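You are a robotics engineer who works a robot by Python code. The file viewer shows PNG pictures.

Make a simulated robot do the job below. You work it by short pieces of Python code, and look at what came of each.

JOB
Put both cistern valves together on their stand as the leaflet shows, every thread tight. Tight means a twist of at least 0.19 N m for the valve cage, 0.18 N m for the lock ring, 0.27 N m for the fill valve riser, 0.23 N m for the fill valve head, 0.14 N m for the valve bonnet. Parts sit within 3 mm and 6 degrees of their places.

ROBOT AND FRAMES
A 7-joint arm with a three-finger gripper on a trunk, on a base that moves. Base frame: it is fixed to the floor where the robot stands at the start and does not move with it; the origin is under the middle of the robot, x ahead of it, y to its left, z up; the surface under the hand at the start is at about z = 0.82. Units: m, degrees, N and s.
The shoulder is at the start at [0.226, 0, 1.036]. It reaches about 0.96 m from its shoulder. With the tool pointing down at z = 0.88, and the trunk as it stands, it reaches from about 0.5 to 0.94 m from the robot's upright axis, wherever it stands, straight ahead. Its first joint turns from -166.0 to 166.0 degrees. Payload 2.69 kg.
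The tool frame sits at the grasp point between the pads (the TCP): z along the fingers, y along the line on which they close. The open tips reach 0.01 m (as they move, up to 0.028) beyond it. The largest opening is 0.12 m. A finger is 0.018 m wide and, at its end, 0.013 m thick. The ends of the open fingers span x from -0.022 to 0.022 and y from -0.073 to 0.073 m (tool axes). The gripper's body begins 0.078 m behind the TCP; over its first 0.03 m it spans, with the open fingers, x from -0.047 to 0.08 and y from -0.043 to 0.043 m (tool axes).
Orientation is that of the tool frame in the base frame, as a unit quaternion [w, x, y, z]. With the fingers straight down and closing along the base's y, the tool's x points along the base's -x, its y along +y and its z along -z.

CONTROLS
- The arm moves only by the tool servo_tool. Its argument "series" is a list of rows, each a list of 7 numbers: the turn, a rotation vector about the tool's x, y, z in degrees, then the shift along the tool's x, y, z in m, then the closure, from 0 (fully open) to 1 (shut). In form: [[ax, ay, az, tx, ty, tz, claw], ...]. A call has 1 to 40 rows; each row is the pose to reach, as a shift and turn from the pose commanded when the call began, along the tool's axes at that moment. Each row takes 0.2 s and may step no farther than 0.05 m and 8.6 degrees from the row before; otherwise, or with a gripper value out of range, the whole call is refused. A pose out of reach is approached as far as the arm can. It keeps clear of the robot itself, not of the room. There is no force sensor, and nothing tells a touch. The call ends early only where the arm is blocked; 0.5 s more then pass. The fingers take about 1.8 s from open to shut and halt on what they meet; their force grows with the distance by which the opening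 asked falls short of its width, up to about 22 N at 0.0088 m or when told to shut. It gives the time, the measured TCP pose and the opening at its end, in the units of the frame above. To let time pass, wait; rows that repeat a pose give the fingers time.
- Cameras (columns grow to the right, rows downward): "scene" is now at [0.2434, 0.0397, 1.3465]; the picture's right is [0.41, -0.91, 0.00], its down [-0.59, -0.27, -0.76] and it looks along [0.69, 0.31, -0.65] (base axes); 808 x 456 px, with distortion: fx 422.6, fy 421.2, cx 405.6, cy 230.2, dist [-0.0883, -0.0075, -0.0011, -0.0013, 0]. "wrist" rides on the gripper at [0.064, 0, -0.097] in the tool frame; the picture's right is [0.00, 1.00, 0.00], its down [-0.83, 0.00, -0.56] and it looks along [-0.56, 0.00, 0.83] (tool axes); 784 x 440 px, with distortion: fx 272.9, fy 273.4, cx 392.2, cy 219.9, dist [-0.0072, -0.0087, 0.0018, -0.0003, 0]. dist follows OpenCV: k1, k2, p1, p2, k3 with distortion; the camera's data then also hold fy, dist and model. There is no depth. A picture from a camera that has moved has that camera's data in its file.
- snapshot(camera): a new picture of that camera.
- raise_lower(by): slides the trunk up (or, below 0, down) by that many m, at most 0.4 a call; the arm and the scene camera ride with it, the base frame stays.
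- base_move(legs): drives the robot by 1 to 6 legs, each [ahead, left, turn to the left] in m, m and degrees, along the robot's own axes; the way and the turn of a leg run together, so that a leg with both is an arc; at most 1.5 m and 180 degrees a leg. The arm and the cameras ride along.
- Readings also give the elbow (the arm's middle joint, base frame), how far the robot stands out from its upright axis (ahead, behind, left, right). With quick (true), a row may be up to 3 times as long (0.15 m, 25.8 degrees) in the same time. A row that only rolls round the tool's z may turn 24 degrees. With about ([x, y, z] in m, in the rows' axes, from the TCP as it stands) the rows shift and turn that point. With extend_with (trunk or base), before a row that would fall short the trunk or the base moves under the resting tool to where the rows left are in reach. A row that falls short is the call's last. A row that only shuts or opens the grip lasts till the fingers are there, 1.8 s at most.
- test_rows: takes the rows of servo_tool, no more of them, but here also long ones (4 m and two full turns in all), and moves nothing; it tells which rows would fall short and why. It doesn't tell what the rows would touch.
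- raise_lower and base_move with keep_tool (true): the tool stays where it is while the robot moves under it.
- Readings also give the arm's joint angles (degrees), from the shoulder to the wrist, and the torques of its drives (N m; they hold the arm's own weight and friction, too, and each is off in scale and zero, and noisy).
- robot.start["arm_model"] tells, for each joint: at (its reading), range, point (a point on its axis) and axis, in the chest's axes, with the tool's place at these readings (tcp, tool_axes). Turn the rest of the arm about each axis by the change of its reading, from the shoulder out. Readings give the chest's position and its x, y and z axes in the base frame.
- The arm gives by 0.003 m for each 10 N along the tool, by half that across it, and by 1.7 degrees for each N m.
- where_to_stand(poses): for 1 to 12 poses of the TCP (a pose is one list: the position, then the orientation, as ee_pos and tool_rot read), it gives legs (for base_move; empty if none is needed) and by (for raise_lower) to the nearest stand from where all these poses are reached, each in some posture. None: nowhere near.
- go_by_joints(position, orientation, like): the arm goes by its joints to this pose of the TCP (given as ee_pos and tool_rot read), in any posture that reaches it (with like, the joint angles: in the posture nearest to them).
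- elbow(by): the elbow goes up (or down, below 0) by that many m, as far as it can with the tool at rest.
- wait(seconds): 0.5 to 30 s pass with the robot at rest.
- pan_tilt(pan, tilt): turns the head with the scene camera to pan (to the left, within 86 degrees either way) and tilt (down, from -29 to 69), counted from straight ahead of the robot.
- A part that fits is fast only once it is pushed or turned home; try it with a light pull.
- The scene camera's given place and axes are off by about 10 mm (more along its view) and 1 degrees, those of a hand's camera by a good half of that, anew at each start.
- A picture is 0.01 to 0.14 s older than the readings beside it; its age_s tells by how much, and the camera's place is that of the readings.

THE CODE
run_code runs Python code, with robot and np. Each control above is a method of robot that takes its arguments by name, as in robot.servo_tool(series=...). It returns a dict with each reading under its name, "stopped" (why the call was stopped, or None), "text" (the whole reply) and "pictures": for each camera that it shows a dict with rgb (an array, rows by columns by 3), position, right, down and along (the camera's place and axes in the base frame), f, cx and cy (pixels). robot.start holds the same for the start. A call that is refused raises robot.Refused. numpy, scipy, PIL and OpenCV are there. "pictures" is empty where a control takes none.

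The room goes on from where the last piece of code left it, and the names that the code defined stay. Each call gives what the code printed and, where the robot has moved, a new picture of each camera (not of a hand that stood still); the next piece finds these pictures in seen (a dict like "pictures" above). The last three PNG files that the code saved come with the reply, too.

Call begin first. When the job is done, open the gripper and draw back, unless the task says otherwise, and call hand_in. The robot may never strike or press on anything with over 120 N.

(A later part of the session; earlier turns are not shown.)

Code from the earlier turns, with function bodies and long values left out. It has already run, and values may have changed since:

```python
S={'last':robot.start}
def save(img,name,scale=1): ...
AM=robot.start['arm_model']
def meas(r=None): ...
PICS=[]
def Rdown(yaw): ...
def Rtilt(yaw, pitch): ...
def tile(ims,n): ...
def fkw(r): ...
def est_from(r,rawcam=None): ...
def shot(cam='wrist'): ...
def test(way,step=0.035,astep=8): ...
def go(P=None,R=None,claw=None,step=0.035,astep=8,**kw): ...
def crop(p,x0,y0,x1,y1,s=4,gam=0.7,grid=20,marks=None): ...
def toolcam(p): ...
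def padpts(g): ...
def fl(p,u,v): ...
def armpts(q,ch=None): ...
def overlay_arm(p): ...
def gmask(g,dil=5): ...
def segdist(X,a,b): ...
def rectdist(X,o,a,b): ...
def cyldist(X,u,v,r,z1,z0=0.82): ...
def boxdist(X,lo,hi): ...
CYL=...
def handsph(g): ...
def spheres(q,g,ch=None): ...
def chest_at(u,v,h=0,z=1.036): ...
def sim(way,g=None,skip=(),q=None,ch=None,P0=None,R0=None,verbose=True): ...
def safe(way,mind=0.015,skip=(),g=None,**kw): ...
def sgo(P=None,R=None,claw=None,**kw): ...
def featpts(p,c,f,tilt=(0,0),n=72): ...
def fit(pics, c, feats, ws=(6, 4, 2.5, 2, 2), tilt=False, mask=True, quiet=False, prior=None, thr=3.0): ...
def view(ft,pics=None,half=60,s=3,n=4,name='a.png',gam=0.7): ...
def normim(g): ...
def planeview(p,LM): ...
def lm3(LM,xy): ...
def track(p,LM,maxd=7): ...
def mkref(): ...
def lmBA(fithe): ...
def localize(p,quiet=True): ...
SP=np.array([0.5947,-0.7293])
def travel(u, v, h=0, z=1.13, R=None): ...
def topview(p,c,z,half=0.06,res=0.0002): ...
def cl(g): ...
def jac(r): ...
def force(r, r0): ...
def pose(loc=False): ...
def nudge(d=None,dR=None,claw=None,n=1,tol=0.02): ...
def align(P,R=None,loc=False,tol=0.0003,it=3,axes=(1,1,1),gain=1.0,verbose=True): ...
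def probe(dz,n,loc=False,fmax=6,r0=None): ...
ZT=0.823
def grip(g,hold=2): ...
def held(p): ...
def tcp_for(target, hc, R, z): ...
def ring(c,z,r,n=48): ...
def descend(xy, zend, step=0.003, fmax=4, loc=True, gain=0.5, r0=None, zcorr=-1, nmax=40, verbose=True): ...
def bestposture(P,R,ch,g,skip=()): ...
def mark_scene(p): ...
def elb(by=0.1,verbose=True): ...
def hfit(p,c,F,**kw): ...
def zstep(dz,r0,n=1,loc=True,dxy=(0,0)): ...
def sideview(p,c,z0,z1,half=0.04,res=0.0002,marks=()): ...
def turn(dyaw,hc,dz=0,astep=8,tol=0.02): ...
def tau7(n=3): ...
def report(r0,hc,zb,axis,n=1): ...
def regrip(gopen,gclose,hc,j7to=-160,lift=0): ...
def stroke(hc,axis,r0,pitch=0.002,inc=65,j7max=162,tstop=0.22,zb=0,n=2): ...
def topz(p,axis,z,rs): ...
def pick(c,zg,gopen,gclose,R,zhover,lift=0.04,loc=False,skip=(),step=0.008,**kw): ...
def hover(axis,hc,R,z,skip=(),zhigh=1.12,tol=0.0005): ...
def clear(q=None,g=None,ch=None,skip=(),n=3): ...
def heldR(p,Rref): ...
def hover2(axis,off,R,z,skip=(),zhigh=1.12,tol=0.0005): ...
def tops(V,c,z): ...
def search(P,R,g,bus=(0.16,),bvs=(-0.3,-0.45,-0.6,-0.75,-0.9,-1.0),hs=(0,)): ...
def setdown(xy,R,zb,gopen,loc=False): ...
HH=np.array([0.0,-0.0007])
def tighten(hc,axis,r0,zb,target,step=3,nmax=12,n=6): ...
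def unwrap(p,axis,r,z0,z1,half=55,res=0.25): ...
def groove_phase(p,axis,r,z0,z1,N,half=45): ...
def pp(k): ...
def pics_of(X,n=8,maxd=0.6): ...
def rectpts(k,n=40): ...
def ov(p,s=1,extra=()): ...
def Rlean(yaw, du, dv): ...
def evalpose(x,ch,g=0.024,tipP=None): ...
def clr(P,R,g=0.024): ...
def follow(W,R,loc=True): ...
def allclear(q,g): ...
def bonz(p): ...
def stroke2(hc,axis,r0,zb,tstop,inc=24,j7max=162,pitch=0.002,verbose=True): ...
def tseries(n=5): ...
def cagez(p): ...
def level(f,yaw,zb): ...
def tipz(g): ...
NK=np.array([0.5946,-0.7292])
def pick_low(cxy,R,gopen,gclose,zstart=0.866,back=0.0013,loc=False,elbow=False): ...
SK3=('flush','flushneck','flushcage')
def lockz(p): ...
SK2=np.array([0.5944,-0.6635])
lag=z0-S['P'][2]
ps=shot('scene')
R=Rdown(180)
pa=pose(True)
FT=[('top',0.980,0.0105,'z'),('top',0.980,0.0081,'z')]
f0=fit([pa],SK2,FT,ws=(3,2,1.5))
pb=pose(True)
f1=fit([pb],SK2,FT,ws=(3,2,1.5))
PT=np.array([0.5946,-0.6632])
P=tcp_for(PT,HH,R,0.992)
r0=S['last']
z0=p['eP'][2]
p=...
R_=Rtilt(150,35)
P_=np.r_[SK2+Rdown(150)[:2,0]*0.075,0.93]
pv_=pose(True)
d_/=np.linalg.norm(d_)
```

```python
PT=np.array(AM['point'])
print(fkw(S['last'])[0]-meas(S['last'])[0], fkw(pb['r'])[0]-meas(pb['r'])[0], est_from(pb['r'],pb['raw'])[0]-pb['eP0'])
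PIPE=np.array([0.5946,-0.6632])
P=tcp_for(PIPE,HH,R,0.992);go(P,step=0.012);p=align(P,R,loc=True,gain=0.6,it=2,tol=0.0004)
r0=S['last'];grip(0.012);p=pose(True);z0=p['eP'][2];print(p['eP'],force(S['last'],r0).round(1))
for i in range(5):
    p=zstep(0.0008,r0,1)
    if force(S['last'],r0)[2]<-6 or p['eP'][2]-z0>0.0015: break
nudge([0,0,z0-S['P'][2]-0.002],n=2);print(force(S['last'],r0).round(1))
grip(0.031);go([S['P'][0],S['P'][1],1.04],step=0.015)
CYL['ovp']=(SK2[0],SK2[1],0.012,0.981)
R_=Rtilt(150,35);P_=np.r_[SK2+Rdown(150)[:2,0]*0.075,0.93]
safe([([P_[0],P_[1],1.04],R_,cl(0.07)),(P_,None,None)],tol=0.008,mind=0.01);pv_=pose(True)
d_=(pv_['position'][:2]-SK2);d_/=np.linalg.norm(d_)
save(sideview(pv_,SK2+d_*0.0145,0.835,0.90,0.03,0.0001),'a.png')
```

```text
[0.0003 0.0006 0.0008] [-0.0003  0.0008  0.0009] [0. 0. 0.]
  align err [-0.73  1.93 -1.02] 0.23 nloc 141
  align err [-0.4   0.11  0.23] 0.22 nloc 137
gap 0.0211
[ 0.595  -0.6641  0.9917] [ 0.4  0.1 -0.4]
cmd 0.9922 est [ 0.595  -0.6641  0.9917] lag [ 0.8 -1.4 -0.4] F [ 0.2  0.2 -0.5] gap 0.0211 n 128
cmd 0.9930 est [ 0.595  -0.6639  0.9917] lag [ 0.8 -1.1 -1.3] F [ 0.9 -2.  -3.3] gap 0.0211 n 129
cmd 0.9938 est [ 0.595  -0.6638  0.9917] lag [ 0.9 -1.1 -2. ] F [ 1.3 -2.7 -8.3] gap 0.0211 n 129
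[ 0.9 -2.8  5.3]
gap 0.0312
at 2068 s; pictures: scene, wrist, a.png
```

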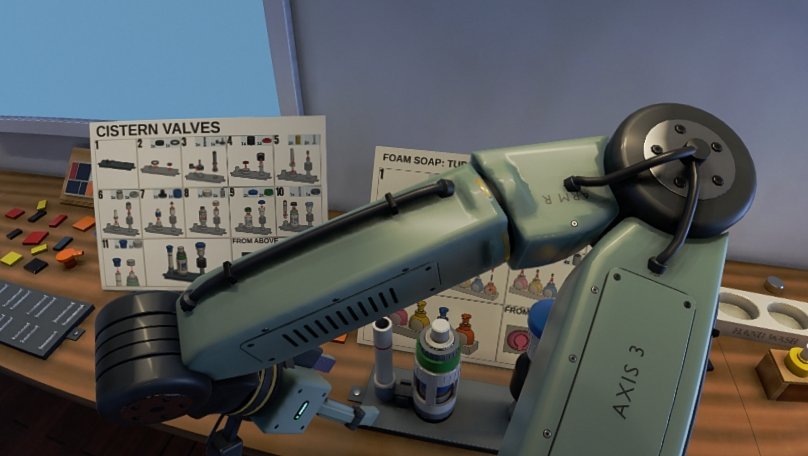

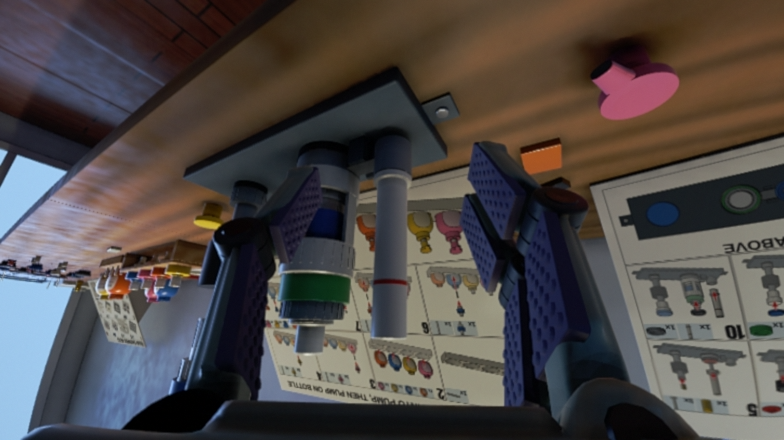

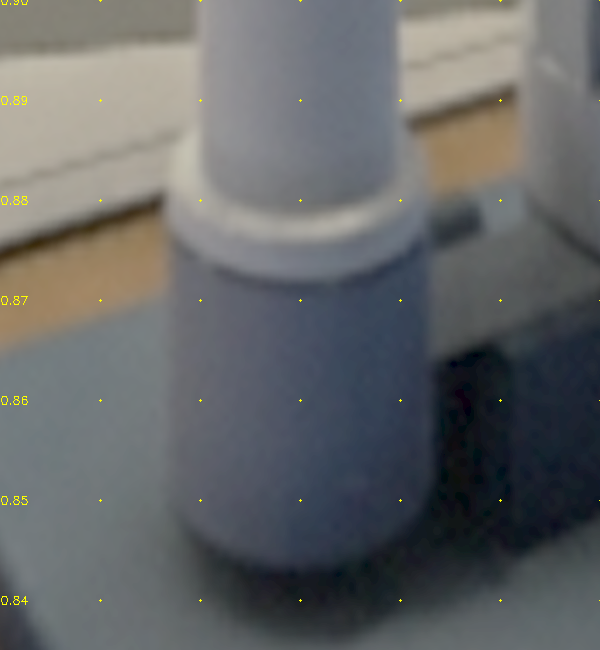

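```python
safe([([S['P'][0],S['P'][1],1.06],None,None),([0.60,-0.66,1.12],Rdown(180),None)],tol=0.008,mind=0.008)
travel(0.14,-1.44,R=Rdown(180))
S['last']=robot.pan_tilt(pan=12,tilt=32)
BT=np.array([0.95,-1.35]);R=Rdown(180);V=[]
sgo([0.90,-1.35,1.04],R,cl(0.055),tol=0.008)
sgo([0.925,-1.37,0.93],R,tol=0.008);V.append(pose())
sgo([0.92,-1.33,0.90],R,tol=0.008);V.append(pose())
sgo([0.948,-1.35,0.89],R,tol=0.008);V.append(pose())
fb_=fit(V,BT,[('top',0.838,0.0165,'zr'),('near',0.823,0.017,'r')],ws=(8,5,3,2,2));view(fb_,half=50,s=5);print(clear())
```

```text
t 2077.4 P [ 0.7242 -1.3494  1.1331] yaw 179.9 zax [ 0.  0. -1.] gap 0.0705 stop None
   j [43.8, 115.1, -54.1, 102.6, 125.8, -115.1, 74.9] tau [0.32, 13.92, 8.5, -3.19, 0.39, 0.08, 0.07] base [ 0.137 -1.449] -0.6 elb [ 0.614 -1.647  1.195] trunk [-0.602, 0.011]
code28:12: RuntimeWarning: invalid value encountered in arccos
  b=np.arccos(min(0.9,r/max(np.linalg.norm(d),1e-6)))
c [ 0.9488 -1.3427] tilt  [('top', np.float64(0.8339), np.float64(0.0174)), ('near', 0.823, np.float64(0.0142))] med px 0.38 n 288
[(0.023, 'wash', 'fing'), (0.026, 'wall', 'hand'), (0.135, 'rack', 'upper')]
at 2083 s; pictures: scene, wrist, a.png
```

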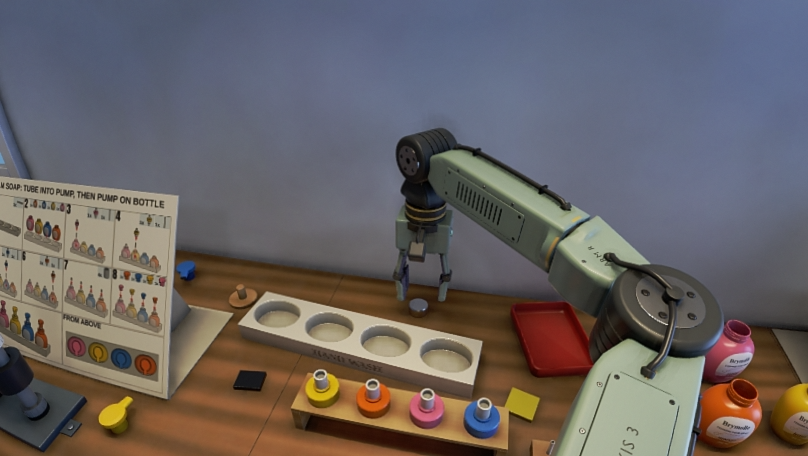

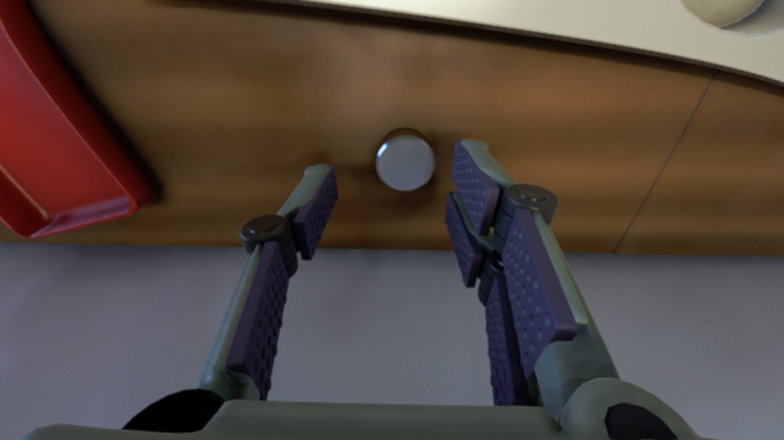

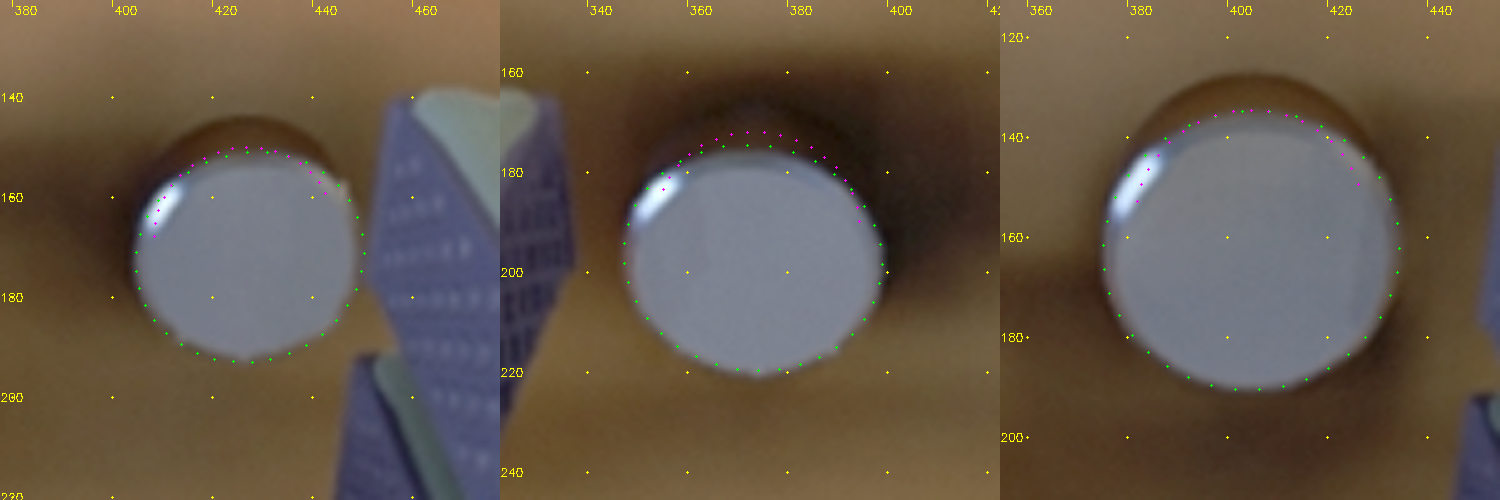

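```python
fb_=fit(V,[0.9468,-1.3427],[('top',0.8375,0.017,'zr'),('near',0.823,0.017,'r')],ws=(3,2,2));view(fb_,half=50,s=5)
c=tcp_for(fb_['c'],HH,R,0)[:2]
p0,p=pick(c,0.8515,0.05,0.025,R,0.875,tol=0.008)
zbT=ZT-p0['eP'][2];hT=fb_['F'][0][1]-ZT;rT=fb_['F'][0][2];S['ztilt']=zbT+0.007
FB=[('top',zbT+hT,rT,'z'),('near',zbT,rT,'z')]
hb_=hfit(p,HH,FB,ws=(3,2,1.5));view(hb_,half=60,s=6,name='b.png')
```

```text
c [ 0.9479 -1.3427] tilt  [('top', np.float64(0.8358), np.float64(0.0171)), ('near', 0.823, np.float64(0.0177))] med px 0.34 n 299
z 0.8516 xy err [-0.2  0.7] lag [-1.6  0.6 -1.9] F [ 0.1  0.2 -1.3] n None
gap 0.033
grasp z [ 0.9482 -1.3431  0.8523] gap 0.033
c [ 0.0009 -0.0005] tilt  [('top', np.float64(-0.0156), np.float64(0.0171)), ('near', np.float64(-0.0318), np.float64(0.0171))] med px 0.15 n 104
at 2090 s; pictures: scene, wrist, a.png, b.png
```

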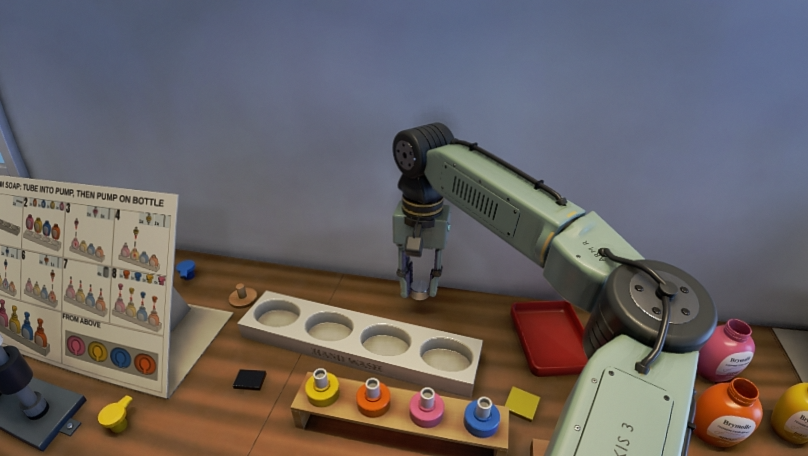

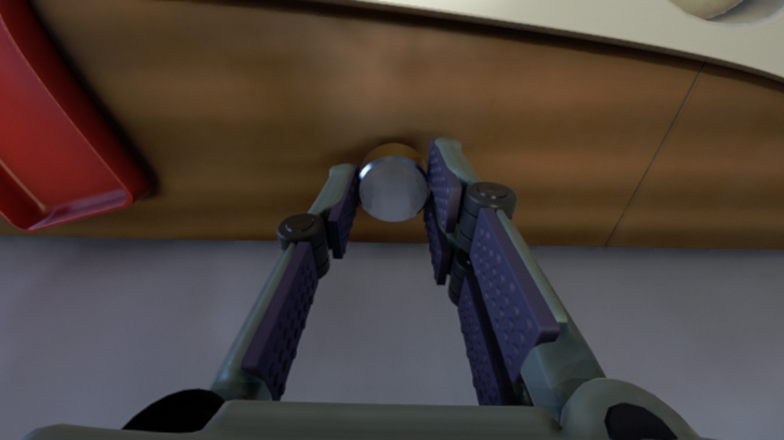

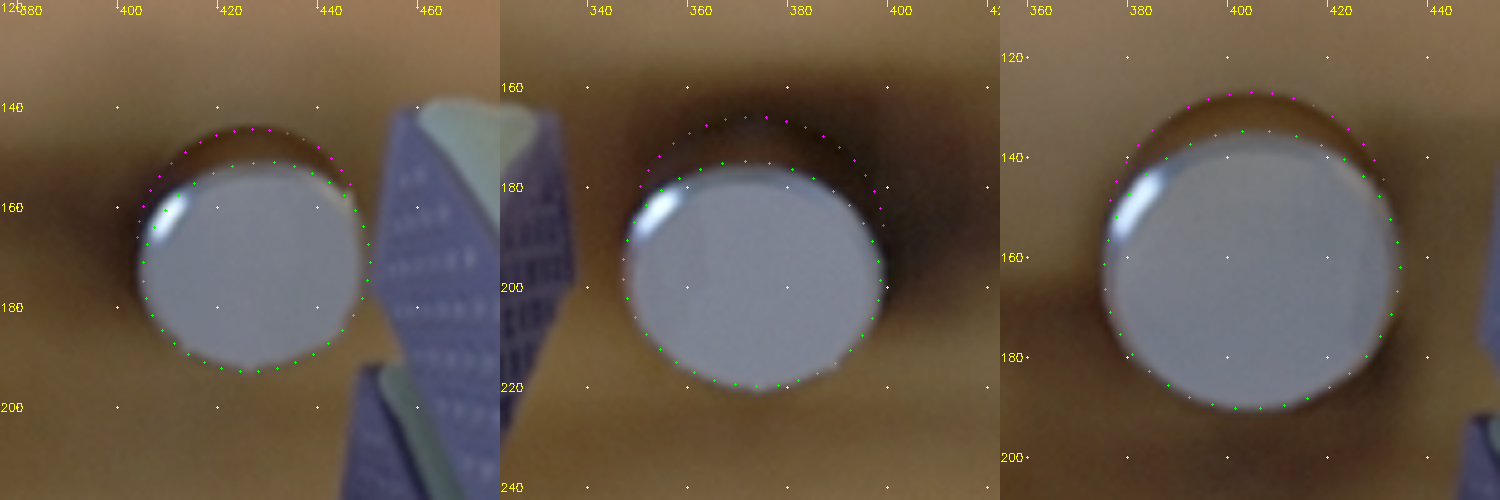

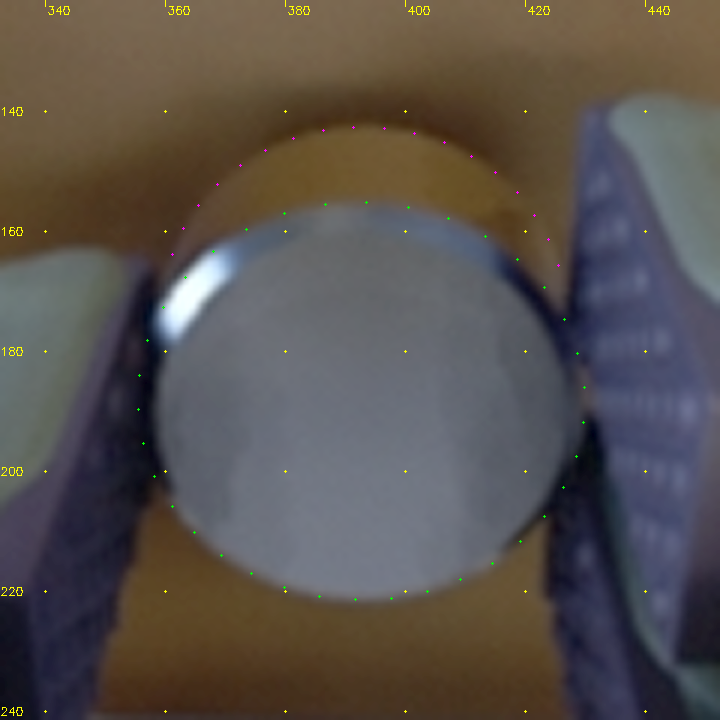

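```python
sgo([0.92,-1.343,1.0],R,tol=0.008);sgo([0.75,-1.343,1.12],R,tol=0.008)
travel(0.03,-0.85,R=Rdown(180))
S['last']=robot.pan_tilt(pan=12,tilt=36)
V=[]
for yaw in (165,220):
    R=Rdown(yaw);P=np.r_[NK-R[:2,0]*0.038,1.04]
    safe([([P[0],P[1],1.08],R,None),(P,None,None)],tol=0.008);V.append(pose(True))
fst=fit(V,NK,[('top',0.9945,0.0085,''),('top',0.9933,0.0099,'')],ws=(3,2,1.5));view(fst,half=40,s=6)
FB=[('far',-0.0152,0.0168,'z'),('near',-0.031,0.0168,'z'),('near',-0.0152,0.0168,'z'),('sil',-0.029,0.0168,-0.017,'')]
for v in V: hb_=hfit(v,HH,FB[:3],ws=(3,2,1.5),prior=lambda x:np.array([(x[2]-x[4])*1e4]))
view(hb_,half=60,s=6,name='b.png')
```

```text
t 2100.1 P [ 0.6198 -0.7906  1.1292] yaw 178.5 zax [ 0.  0. -1.] gap 0.0328 stop None
   j [47.1, 116.9, -55.1, 104.0, 127.7, -112.6, 73.0] tau [0.68, 12.64, 8.19, -3.71, 0.44, 0.04, 0.02] base [ 0.033 -0.861] -1.9 elb [ 0.489 -1.089  1.208] trunk [-0.602, 0.011]
c [ 0.5949 -0.7291] tilt  [('top', 0.9945, 0.0085), ('top', 0.9933, 0.0099)] med px 0.23 n 252
c [ 0.0008 -0.0007] tilt  [('far', np.float64(-0.0155), 0.0168), ('near', np.float64(-0.0286), 0.0168), ('near', np.float64(-0.0155), 0.0168)] med px 0.23 n 108
c [-0.0034 -0.0009] tilt  [('far', np.float64(-0.0206), 0.0168), ('near', np.float64(-0.0412), 0.0168), ('near', np.float64(-0.0206), 0.0168)] med px 0.24 n 107
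at 2105 s; pictures: scene, wrist, a.png, b.png
```

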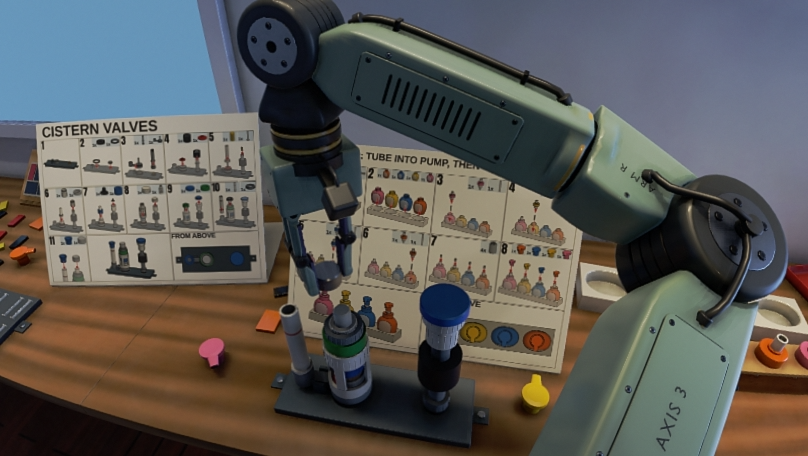

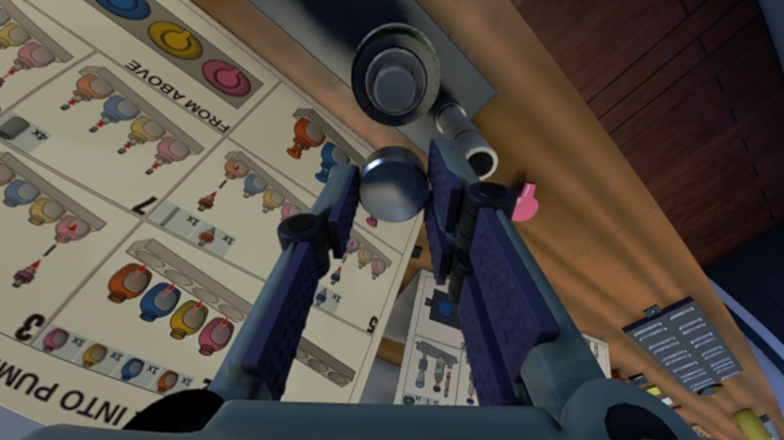

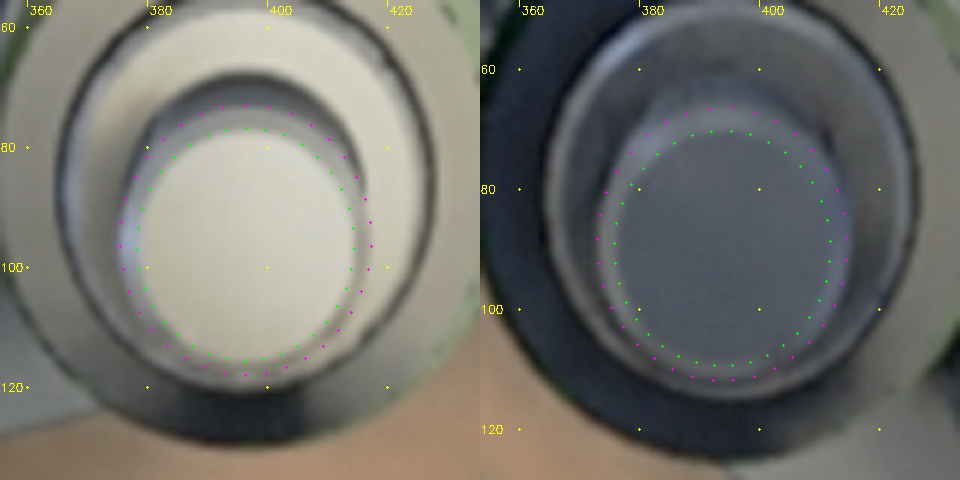

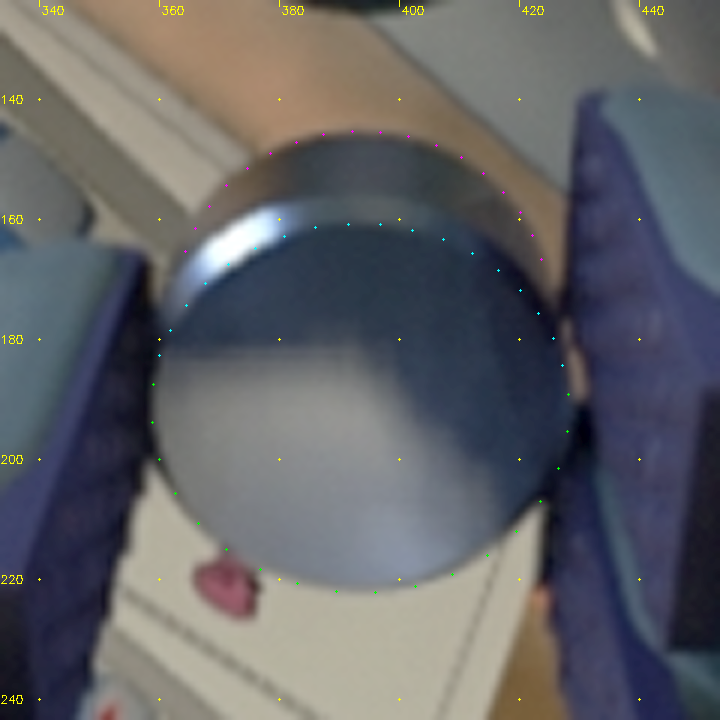

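```python
HT=np.array([0.0003,-0.0007]);zbT=-0.0295;ST3=np.array([0.5947,-0.7291])
P=tcp_for(ST3,HT,R,0.9945+0.005-zbT);go([P[0],P[1],1.04],step=0.015);go(P,step=0.006)
p=align(P,R,loc=True,gain=0.6,it=3,tol=0.0004);r0=S['last'];print(clear(skip=SK3))
p=descend(P[:2],0.977-zbT,0.0013,fmax=4,loc=True,gain=0.5,r0=r0,zcorr=0.992-zbT)
print('bottom',p['eP'][2]+zbT)
ps=shot('scene');save(crop(ps,280,260,400,380,7,0.6),'b.png');save(crop(p,332,110,452,240,6,0.6),'a.png')
```

```text
align err [ 0.97 -0.38  0.78] 0.27 nloc 150
  align err [ 1.12 -0.32  0.67] 0.18 nloc 150
  align err [-0.03  0.65 -0.36] 0.53 nloc 151
  align err [-0.25  0.52 -0.41] 0.12 nloc 151
[(0.034, 'ovp', 'fing'), (0.059, 'fill', 'fing'), (0.089, 'fillfloat', 'fing')]
z 1.0264 xy err [ 0.1 -0.4] lag [-1.  -0.6 -1.9] F [ 0.3 -0.3  0.6] n 151
z 1.0254 xy err [ 0.1 -0.3] lag [-1.  -0.7 -1.6] F [-0.4 -0.5  1.9] n 151
z 1.0244 xy err [-0.2 -0.3] lag [-1.2 -0.9 -1.3] F [ 0.5  0.1 -1.2] n 149
z 1.0236 xy err [ 0.3 -0.3] lag [-0.8 -1.  -0.9] F [-1.2 -0.3  0.5] n 146
z 1.0226 xy err [ 0.1 -0.3] lag [-0.8 -1.1 -0.6] F [-0.8 -0.7  1.7] n 147
z 1.0205 xy err [ 0.4 -0.3] lag [-0.5 -1.3 -1.3] F [-1.9 -0.3  0.4] n 147
z 1.0195 xy err [ 0.2 -0.3] lag [-0.7 -1.3 -1. ] F [-1.  -0.7  0.6] n 146
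z 1.0187 xy err [ 0.4 -0.3] lag [-0.5 -1.3 -0.6] F [-2.1 -0.4  1. ] n 145
z 1.0177 xy err [ 0.2 -0.4] lag [-0.6 -1.4 -0.3] F [-1.3 -0.9  0.9] n 145
z 1.0166 xy err [ 0.1 -0.3] lag [-0.8 -1.4 -0.1] F [-0.7 -0.8  1.6] n 144
z 1.0154 xy err [-0.2 -0.3] lag [-1.  -1.3  0.1] F [-0.8 -0.3  4.2] n 144
contact
bottom 0.985945466093401
at 2115 s; pictures: scene, wrist, b.png, a.png
```

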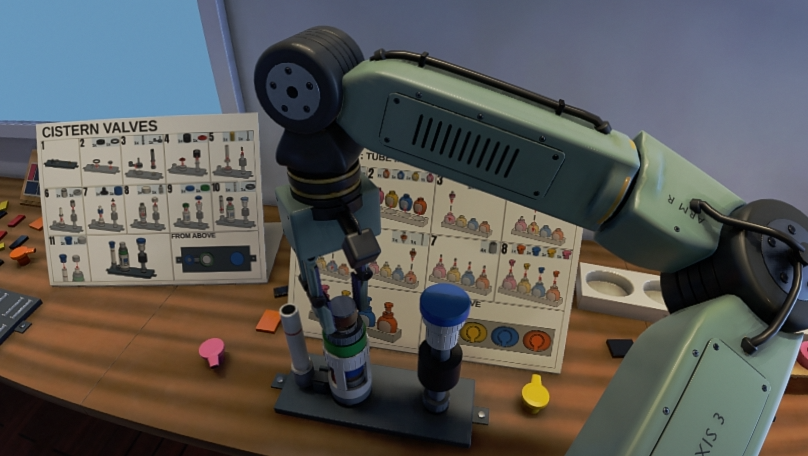

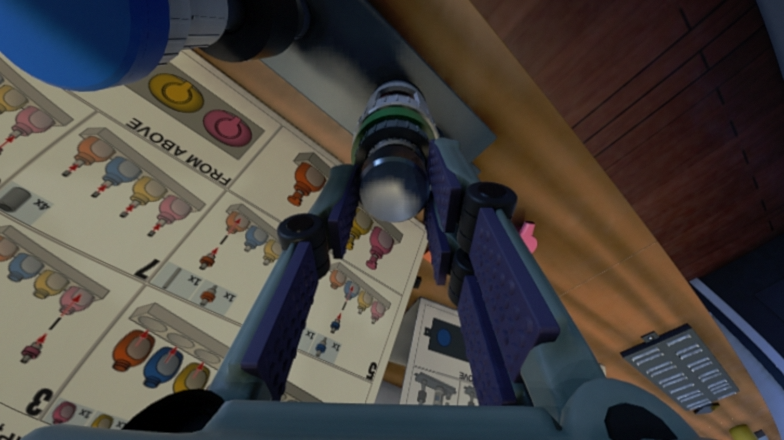

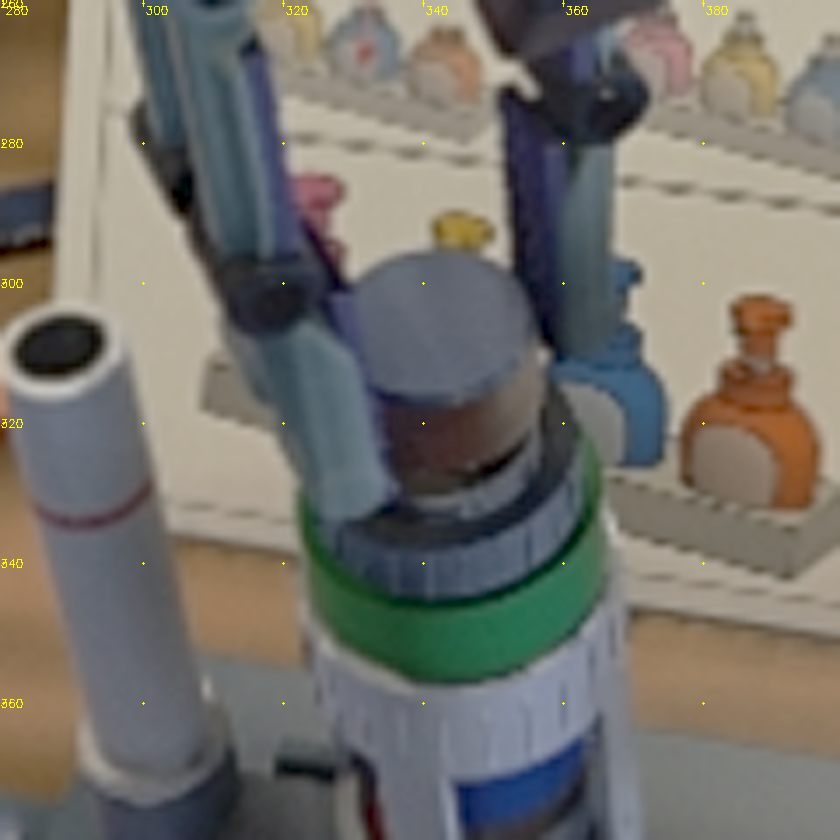

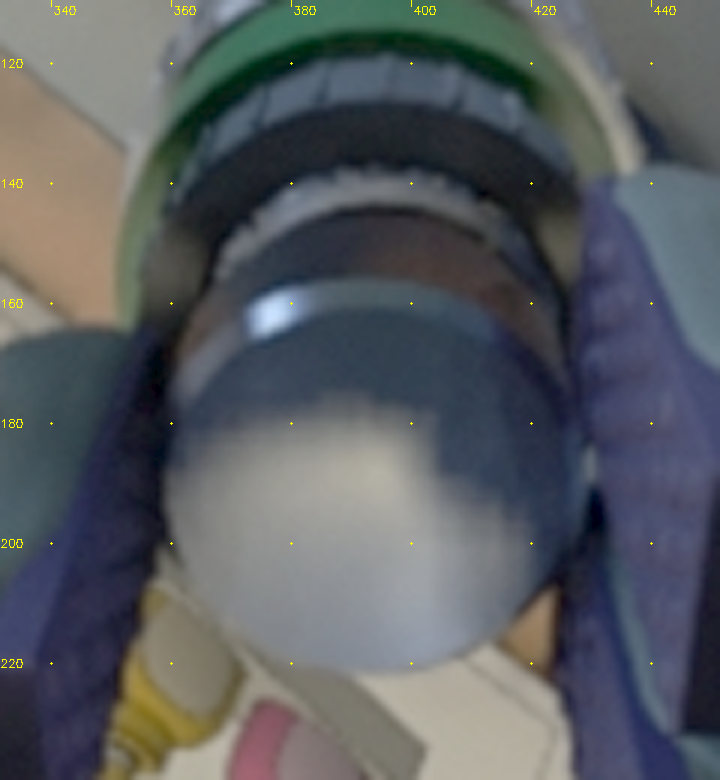

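```python
for i in range(8):
    p=zstep(-0.001,r0,1)
    if force(S['last'],r0)[2]>14.5: break
print('bottom',p['eP'][2]+zbT)
psA=shot('scene');save(crop(psA,280,260,400,400,6,0.6),'b.png');save(crop(p,332,110,452,240,6,0.6),'a.png')
```

```text
cmd 1.0144 est [ 0.5951 -0.7298  1.0152] lag [-1.2 -1.4  0.9] F [-1.  -0.4  2.4] gap 0.0328 n 142
cmd 1.0134 est [ 0.5952 -0.7292  1.0151] lag [-1.1 -0.7  1.8] F [-1.6 -1.8  5.3] gap 0.0328 n 142
cmd 1.0124 est [ 0.595  -0.7292  1.015 ] lag [-1.2 -0.8  2.7] F [-0.6 -1.1  7.7] gap 0.0328 n 142
cmd 1.0114 est [ 0.5953 -0.7293  1.0151] lag [-1.  -0.8  3.7] F [-1.5 -0.9 10.5] gap 0.0328 n 142
cmd 1.0104 est [ 0.5951 -0.7293  1.015 ] lag [-1.2 -0.8  4.6] F [-0.5 -1.2 10.4] gap 0.0328 n 142
cmd 1.0094 est [ 0.5949 -0.7293  1.015 ] lag [-1.4 -0.9  5.7] F [-0.1 -1.2 17. ] gap 0.0328 n 142
bottom 0.9855432224653978
at 2117 s; pictures: scene, wrist, b.png, a.png
```

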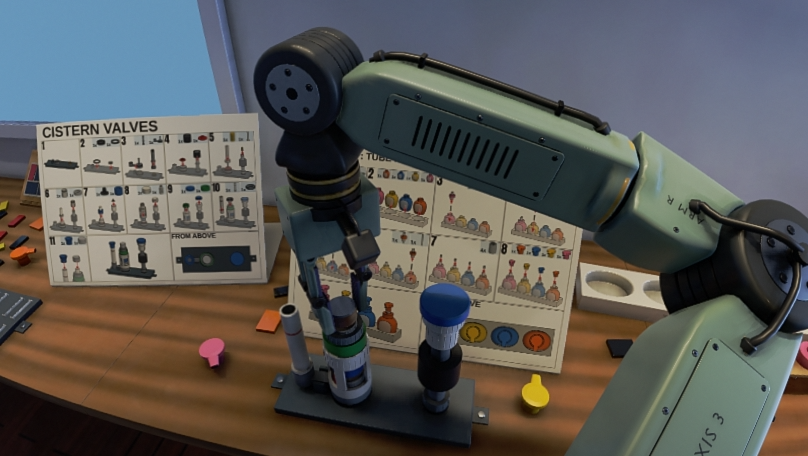

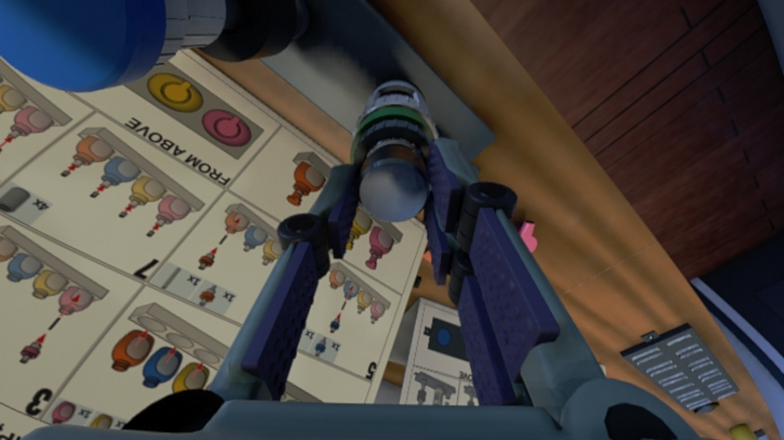

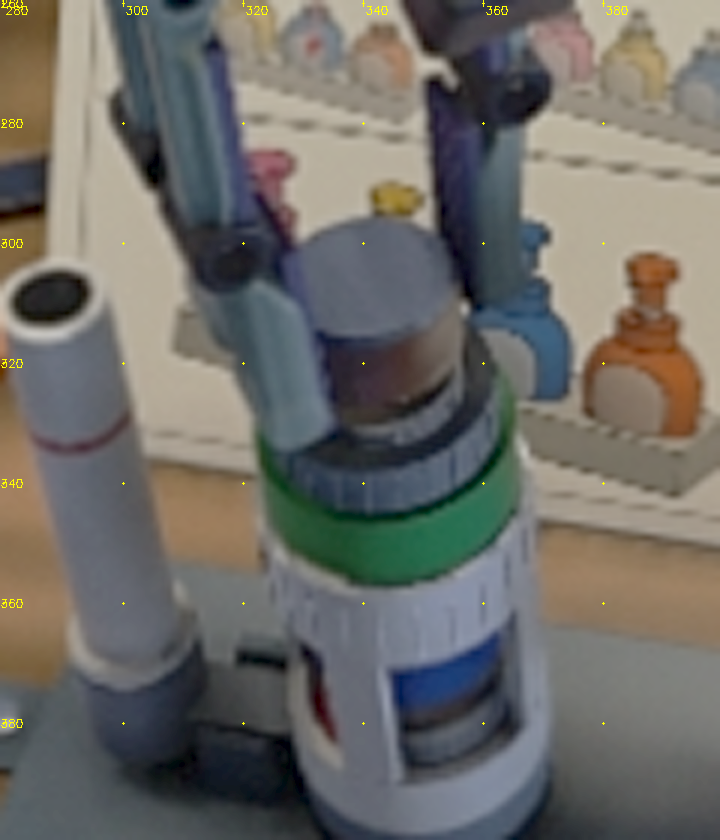

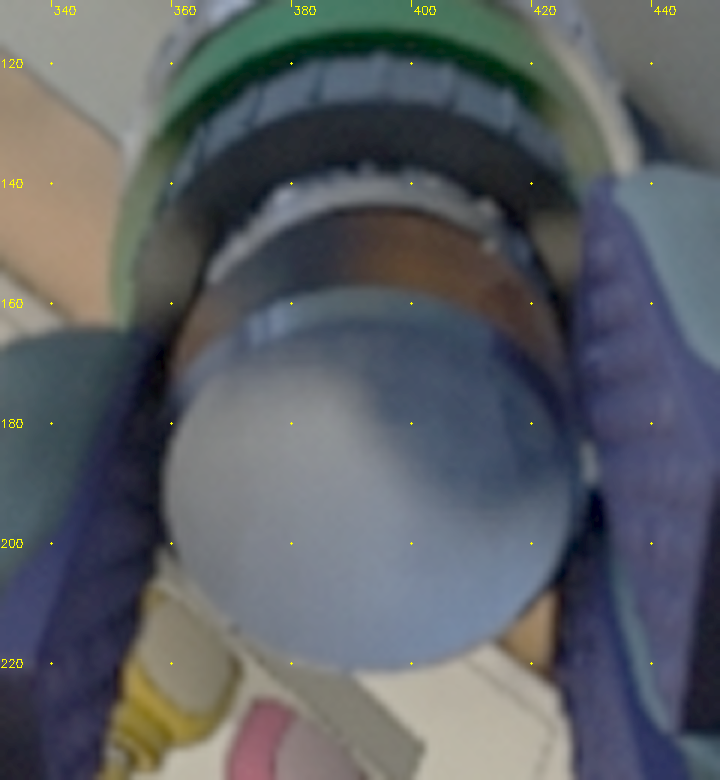

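```python
z0=p['eP'][2];nudge([0,0,z0-S['P'][2]+0.0005],n=3);p=pose(True);print(p['eP'],force(S['last'],r0).round(1))
psA=shot('scene')
for i in range(7):
    p=zstep(0.0008,r0,1)
    if force(S['last'],r0)[2]<-6 or p['eP'][2]-z0>0.003: break
psB=shot('scene')
save(tile([crop(a,310,290,385,405,8,0.6) for a in (psA,psB)],2),'a.png')
```

```text
[ 0.5953 -0.7289  1.0151] [-0.1 -1.6 -0.5]
cmd 1.0163 est [ 0.5954 -0.7288  1.0152] lag [-0.9 -0.4 -1.2] F [-1.8 -1.3  0.1] gap 0.0328 n 142
cmd 1.0171 est [ 0.5954 -0.7288  1.0152] lag [-0.8 -0.4 -2. ] F [-1.9 -1.3 -0.5] gap 0.0328 n 142
cmd 1.0179 est [ 0.5955 -0.7286  1.0155] lag [-0.7 -0.2 -2.5] F [-2.4 -2.8 -1.8] gap 0.0328 n 142
cmd 1.0187 est [ 0.595  -0.7283  1.0169] lag [-1.2  0.1 -1.8] F [-1.2 -2.5 -2. ] gap 0.0328 n 144
cmd 1.0195 est [ 0.5948 -0.7282  1.0181] lag [-1.5  0.2 -1.4] F [-0.2 -2.8 -2.1] gap 0.0328 n 144
at 2120 s; pictures: scene, wrist, a.png
```

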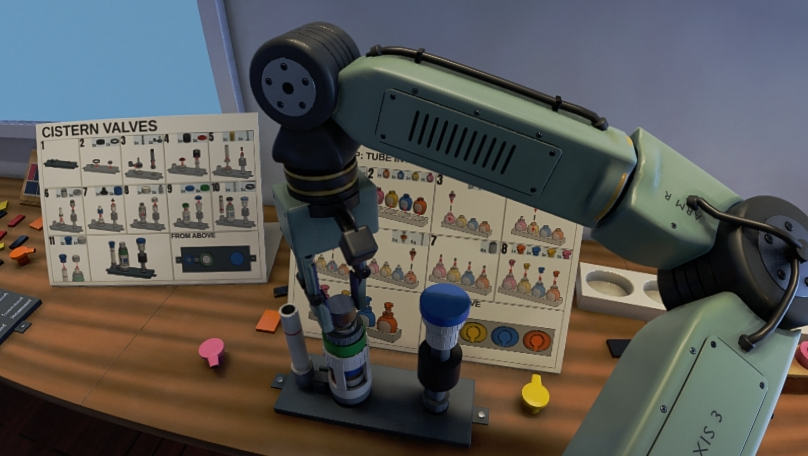

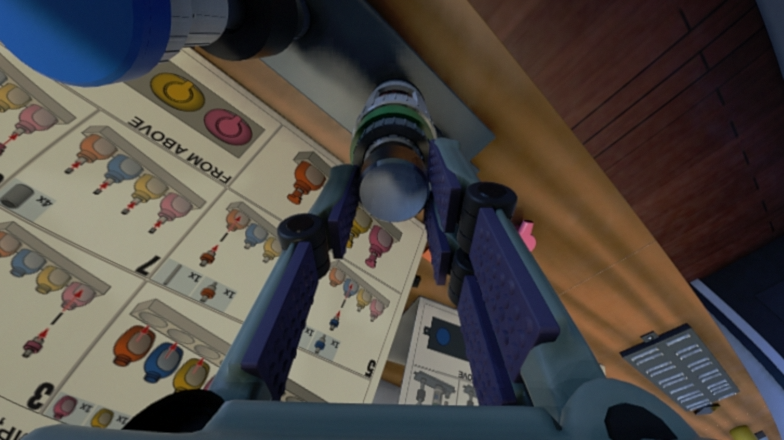

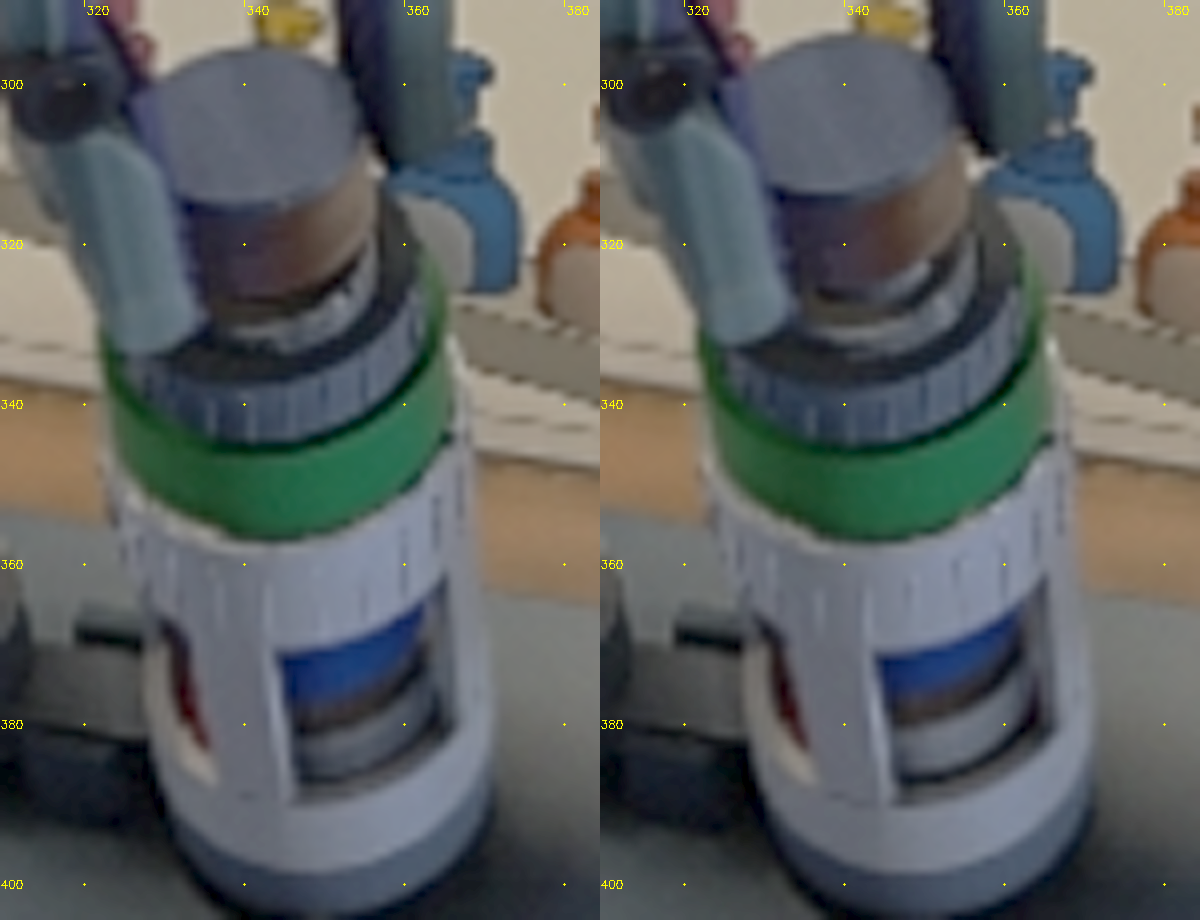

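```python
nudge([0.0005,-0.0004,-0.0065],n=5);p=pose(True);print(p['eP'],force(S['last'],r0).round(1))
nudge([0,0,0.0015]);grip(0.05);nudge([0,0,0.03],n=3)
R=Rdown(220);sgo(np.r_[ST3,1.042],R,skip=('flush',));grip(0.012);r0=S['last']
p=descend(ST3,1.02,0.002,fmax=3,loc=True,gain=0.4,r0=r0,verbose=False);print(p['eP'])
for i in range(6):
    p=zstep(-0.002,r0,1)
    if force(S['last'],r0)[2]>23: break
nudge([0,0,0.03],n=4);grip(0.055)
CYL['flush']=(SP[0],SP[1],0.0175,1.003)
sgo([0.6,-0.72,1.12],Rdown(180),tol=0.008)
FN=np.array([0.83,-0.005])
o=pics_of(np.r_[FN,0.84],8,0.8);print([(round(a[0],2),a[1]) for a in o])
save(tile([crop(PICS[i],uv[0]-70,uv[1]-70,uv[0]+70,uv[1]+70,3,0.6) for d,i,uv in o],4),'a.png')
```

```text
[ 0.5951 -0.729   1.015 ] [-0.4 -1.2  7.8]
gap 0.0504
gap 0.0125
contact
[ 0.5945 -0.7294  1.0265]
cmd 1.0240 est [ 0.5947 -0.7293  1.0264] lag [-1.1  0.1  2.4] F [1.3 0.4 8. ] gap 0.0125 n 140
cmd 1.0220 est [ 0.5948 -0.7296  1.0263] lag [-1.  -0.2  4.3] F [ 0.9  1.  14.8] gap 0.0125 n 140
cmd 1.0200 est [ 0.5946 -0.7294  1.0263] lag [-1.2  0.   6.3] F [ 0.6 -0.  22.2] gap 0.0125 n 140
cmd 1.0180 est [ 0.5945 -0.7293  1.0262] lag [-1.3  0.2  8.2] F [ 0.8 -0.6 25.2] gap 0.0125 n 140
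gap 0.0545
[(np.float64(0.3), 37), (np.float64(0.31), 36), (np.float64(0.38), 18), (np.float64(0.38), 102), (np.float64(0.4), 13), (np.float64(0.4), 29), (np.float64(0.49), 48), (np.float64(0.52), 1)]
at 2136 s; pictures: scene, wrist, a.png
```

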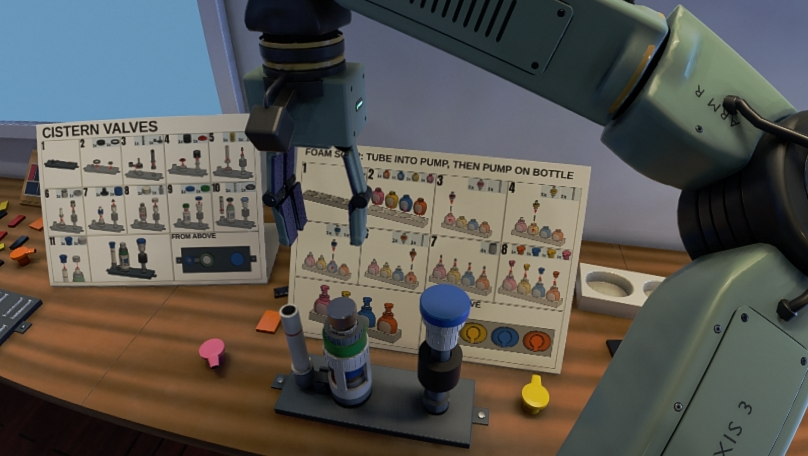

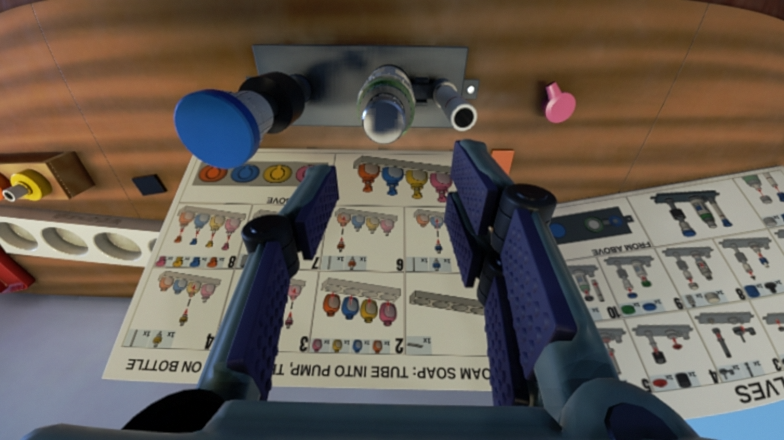

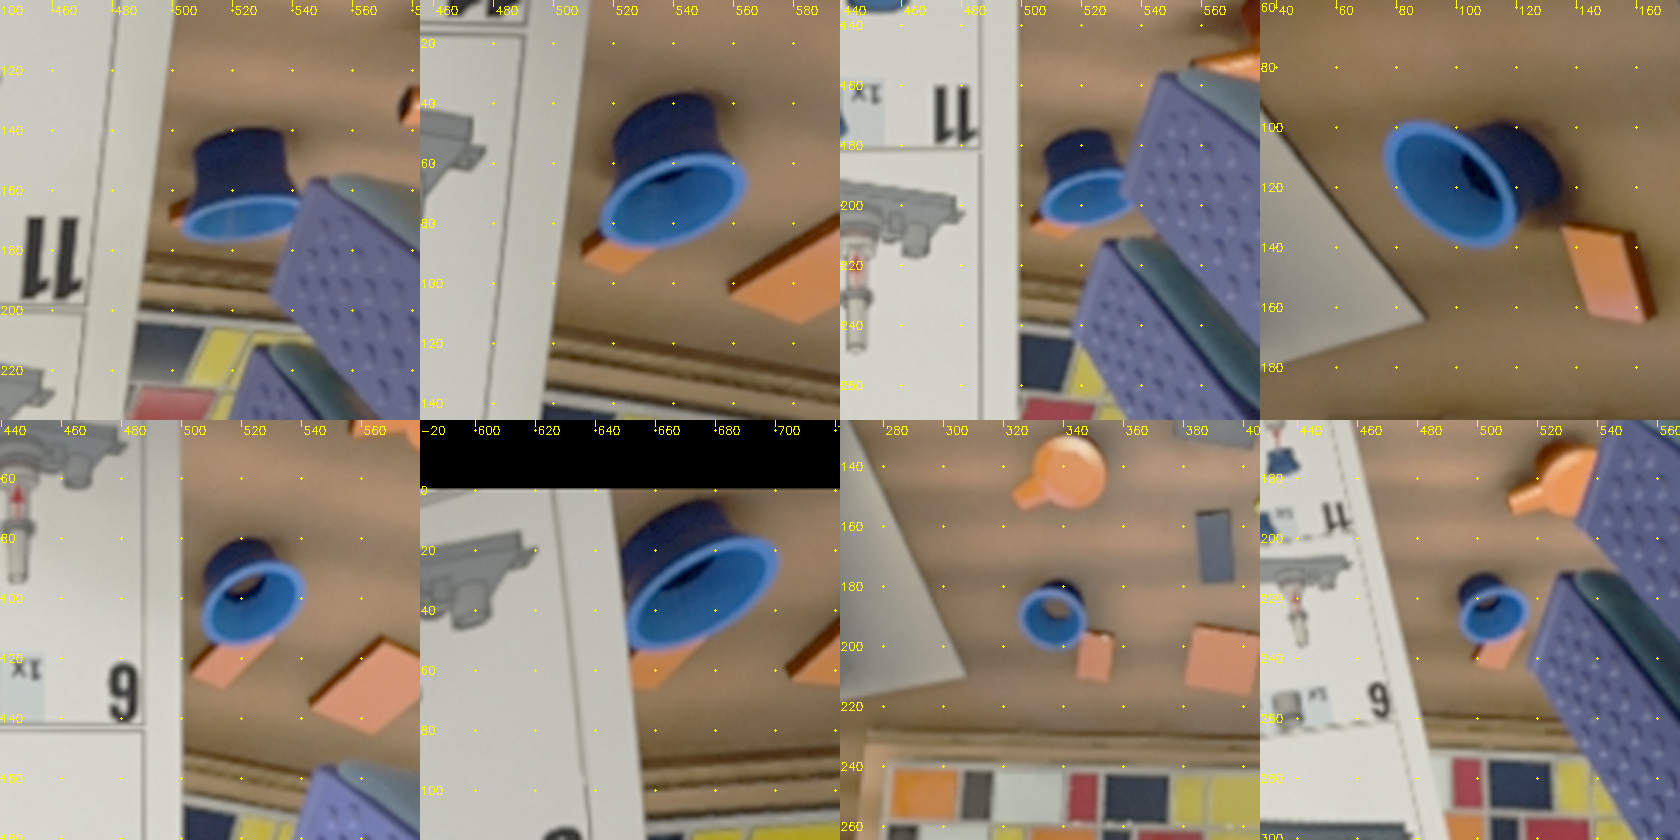

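```python
ffn=fit([PICS[i] for i in (48,102,13,36)],FN,[('top',0.852,0.019,'zr'),('near',0.823,0.0145,'r')],ws=(8,5,3,2,2));view(ffn,half=40,s=4)
FN=ffn['c'].copy()
for bu in (0.1,0.15):
  for bv in (0.15,0.05,-0.05,-0.15,-0.25):
    o=bestposture(np.r_[FN,0.865],Rdown(180),chest_at(bu,bv),0.055);print(bu,bv,[a[0][0] for a in o],o[-1][1] if o else '')
```

```text
c [ 0.8218 -0.0008] tilt  [('top', np.float64(0.8448), np.float64(0.0176)), ('near', 0.823, np.float64(0.0162))] med px 0.55 n 380
0.1 0.15 [(0.029, 'cist', 'wrist'), (0.029, 'cist', 'wrist'), (0.028, 'cist', 'wrist'), (0.028, 'cist', 'wrist')] [  62.  124. -112.   99.  123.  -66.   23.]
0.1 0.05 [(0.022, 'cist', 'fore'), (0.027, 'cist', 'fore'), (0.03, 'cist', 'wrist'), (0.03, 'cist', 'wrist')] [  54.  124. -110.  103.  122.  -66.   37.]
0.1 -0.05 [(0.011, 'cist', 'fore'), (0.017, 'cist', 'fore'), (0.022, 'cist', 'fore'), (0.027, 'cist', 'fore')] [  42.  124. -110.  103.  122.  -66.   48.]
0.1 -0.15 [(0.003, 'cist', 'fore'), (0.009, 'cist', 'fore'), (0.016, 'cist', 'fore'), (0.021, 'cist', 'fore')] [  28.  124. -112.   99.  123.  -67.   57.]
0.1 -0.25 [(-0.004, 'cist', 'fore'), (0.005, 'cist', 'fore'), (0.012, 'cist', 'fore'), (0.018, 'cist', 'fore')] [  12.  124. -118.   90.  127.  -67.   61.]
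0.15 0.15 [(0.03, 'cist', 'wrist'), (0.029, 'cist', 'wrist'), (0.029, 'cist', 'wrist'), (0.029, 'cist', 'wrist')] [  71.  124. -106.  109.  120.  -66.   27.]
0.15 0.05 [(0.018, 'cist', 'fore'), (0.023, 'cist', 'fore'), (0.028, 'cist', 'fore'), (0.031, 'cist', 'wrist')] [  62.  124. -104.  114.  118.  -66.   42.]
0.15 -0.05 [(0.006, 'cist', 'fore'), (0.012, 'cist', 'fore'), (0.018, 'cist', 'fore'), (0.023, 'cist', 'fore')] [  49.  124. -104.  114.  118.  -66.   54.]
0.15 -0.15 [(-0.005, 'cist', 'fore'), (0.004, 'cist', 'fore'), (0.01, 'cist', 'fore'), (0.016, 'cist', 'fore')] [  34.  124. -106.  109.  120.  -66.   64.]
0.15 -0.25 [(-0.013, 'cist', 'fore'), (-0.002, 'cist', 'fore'), (0.006, 'cist', 'fore'), (0.012, 'cist', 'fore')] [  17.  124. -111.  101.  123.  -66.   70.]
at 2136 s; pictures: a.png
```

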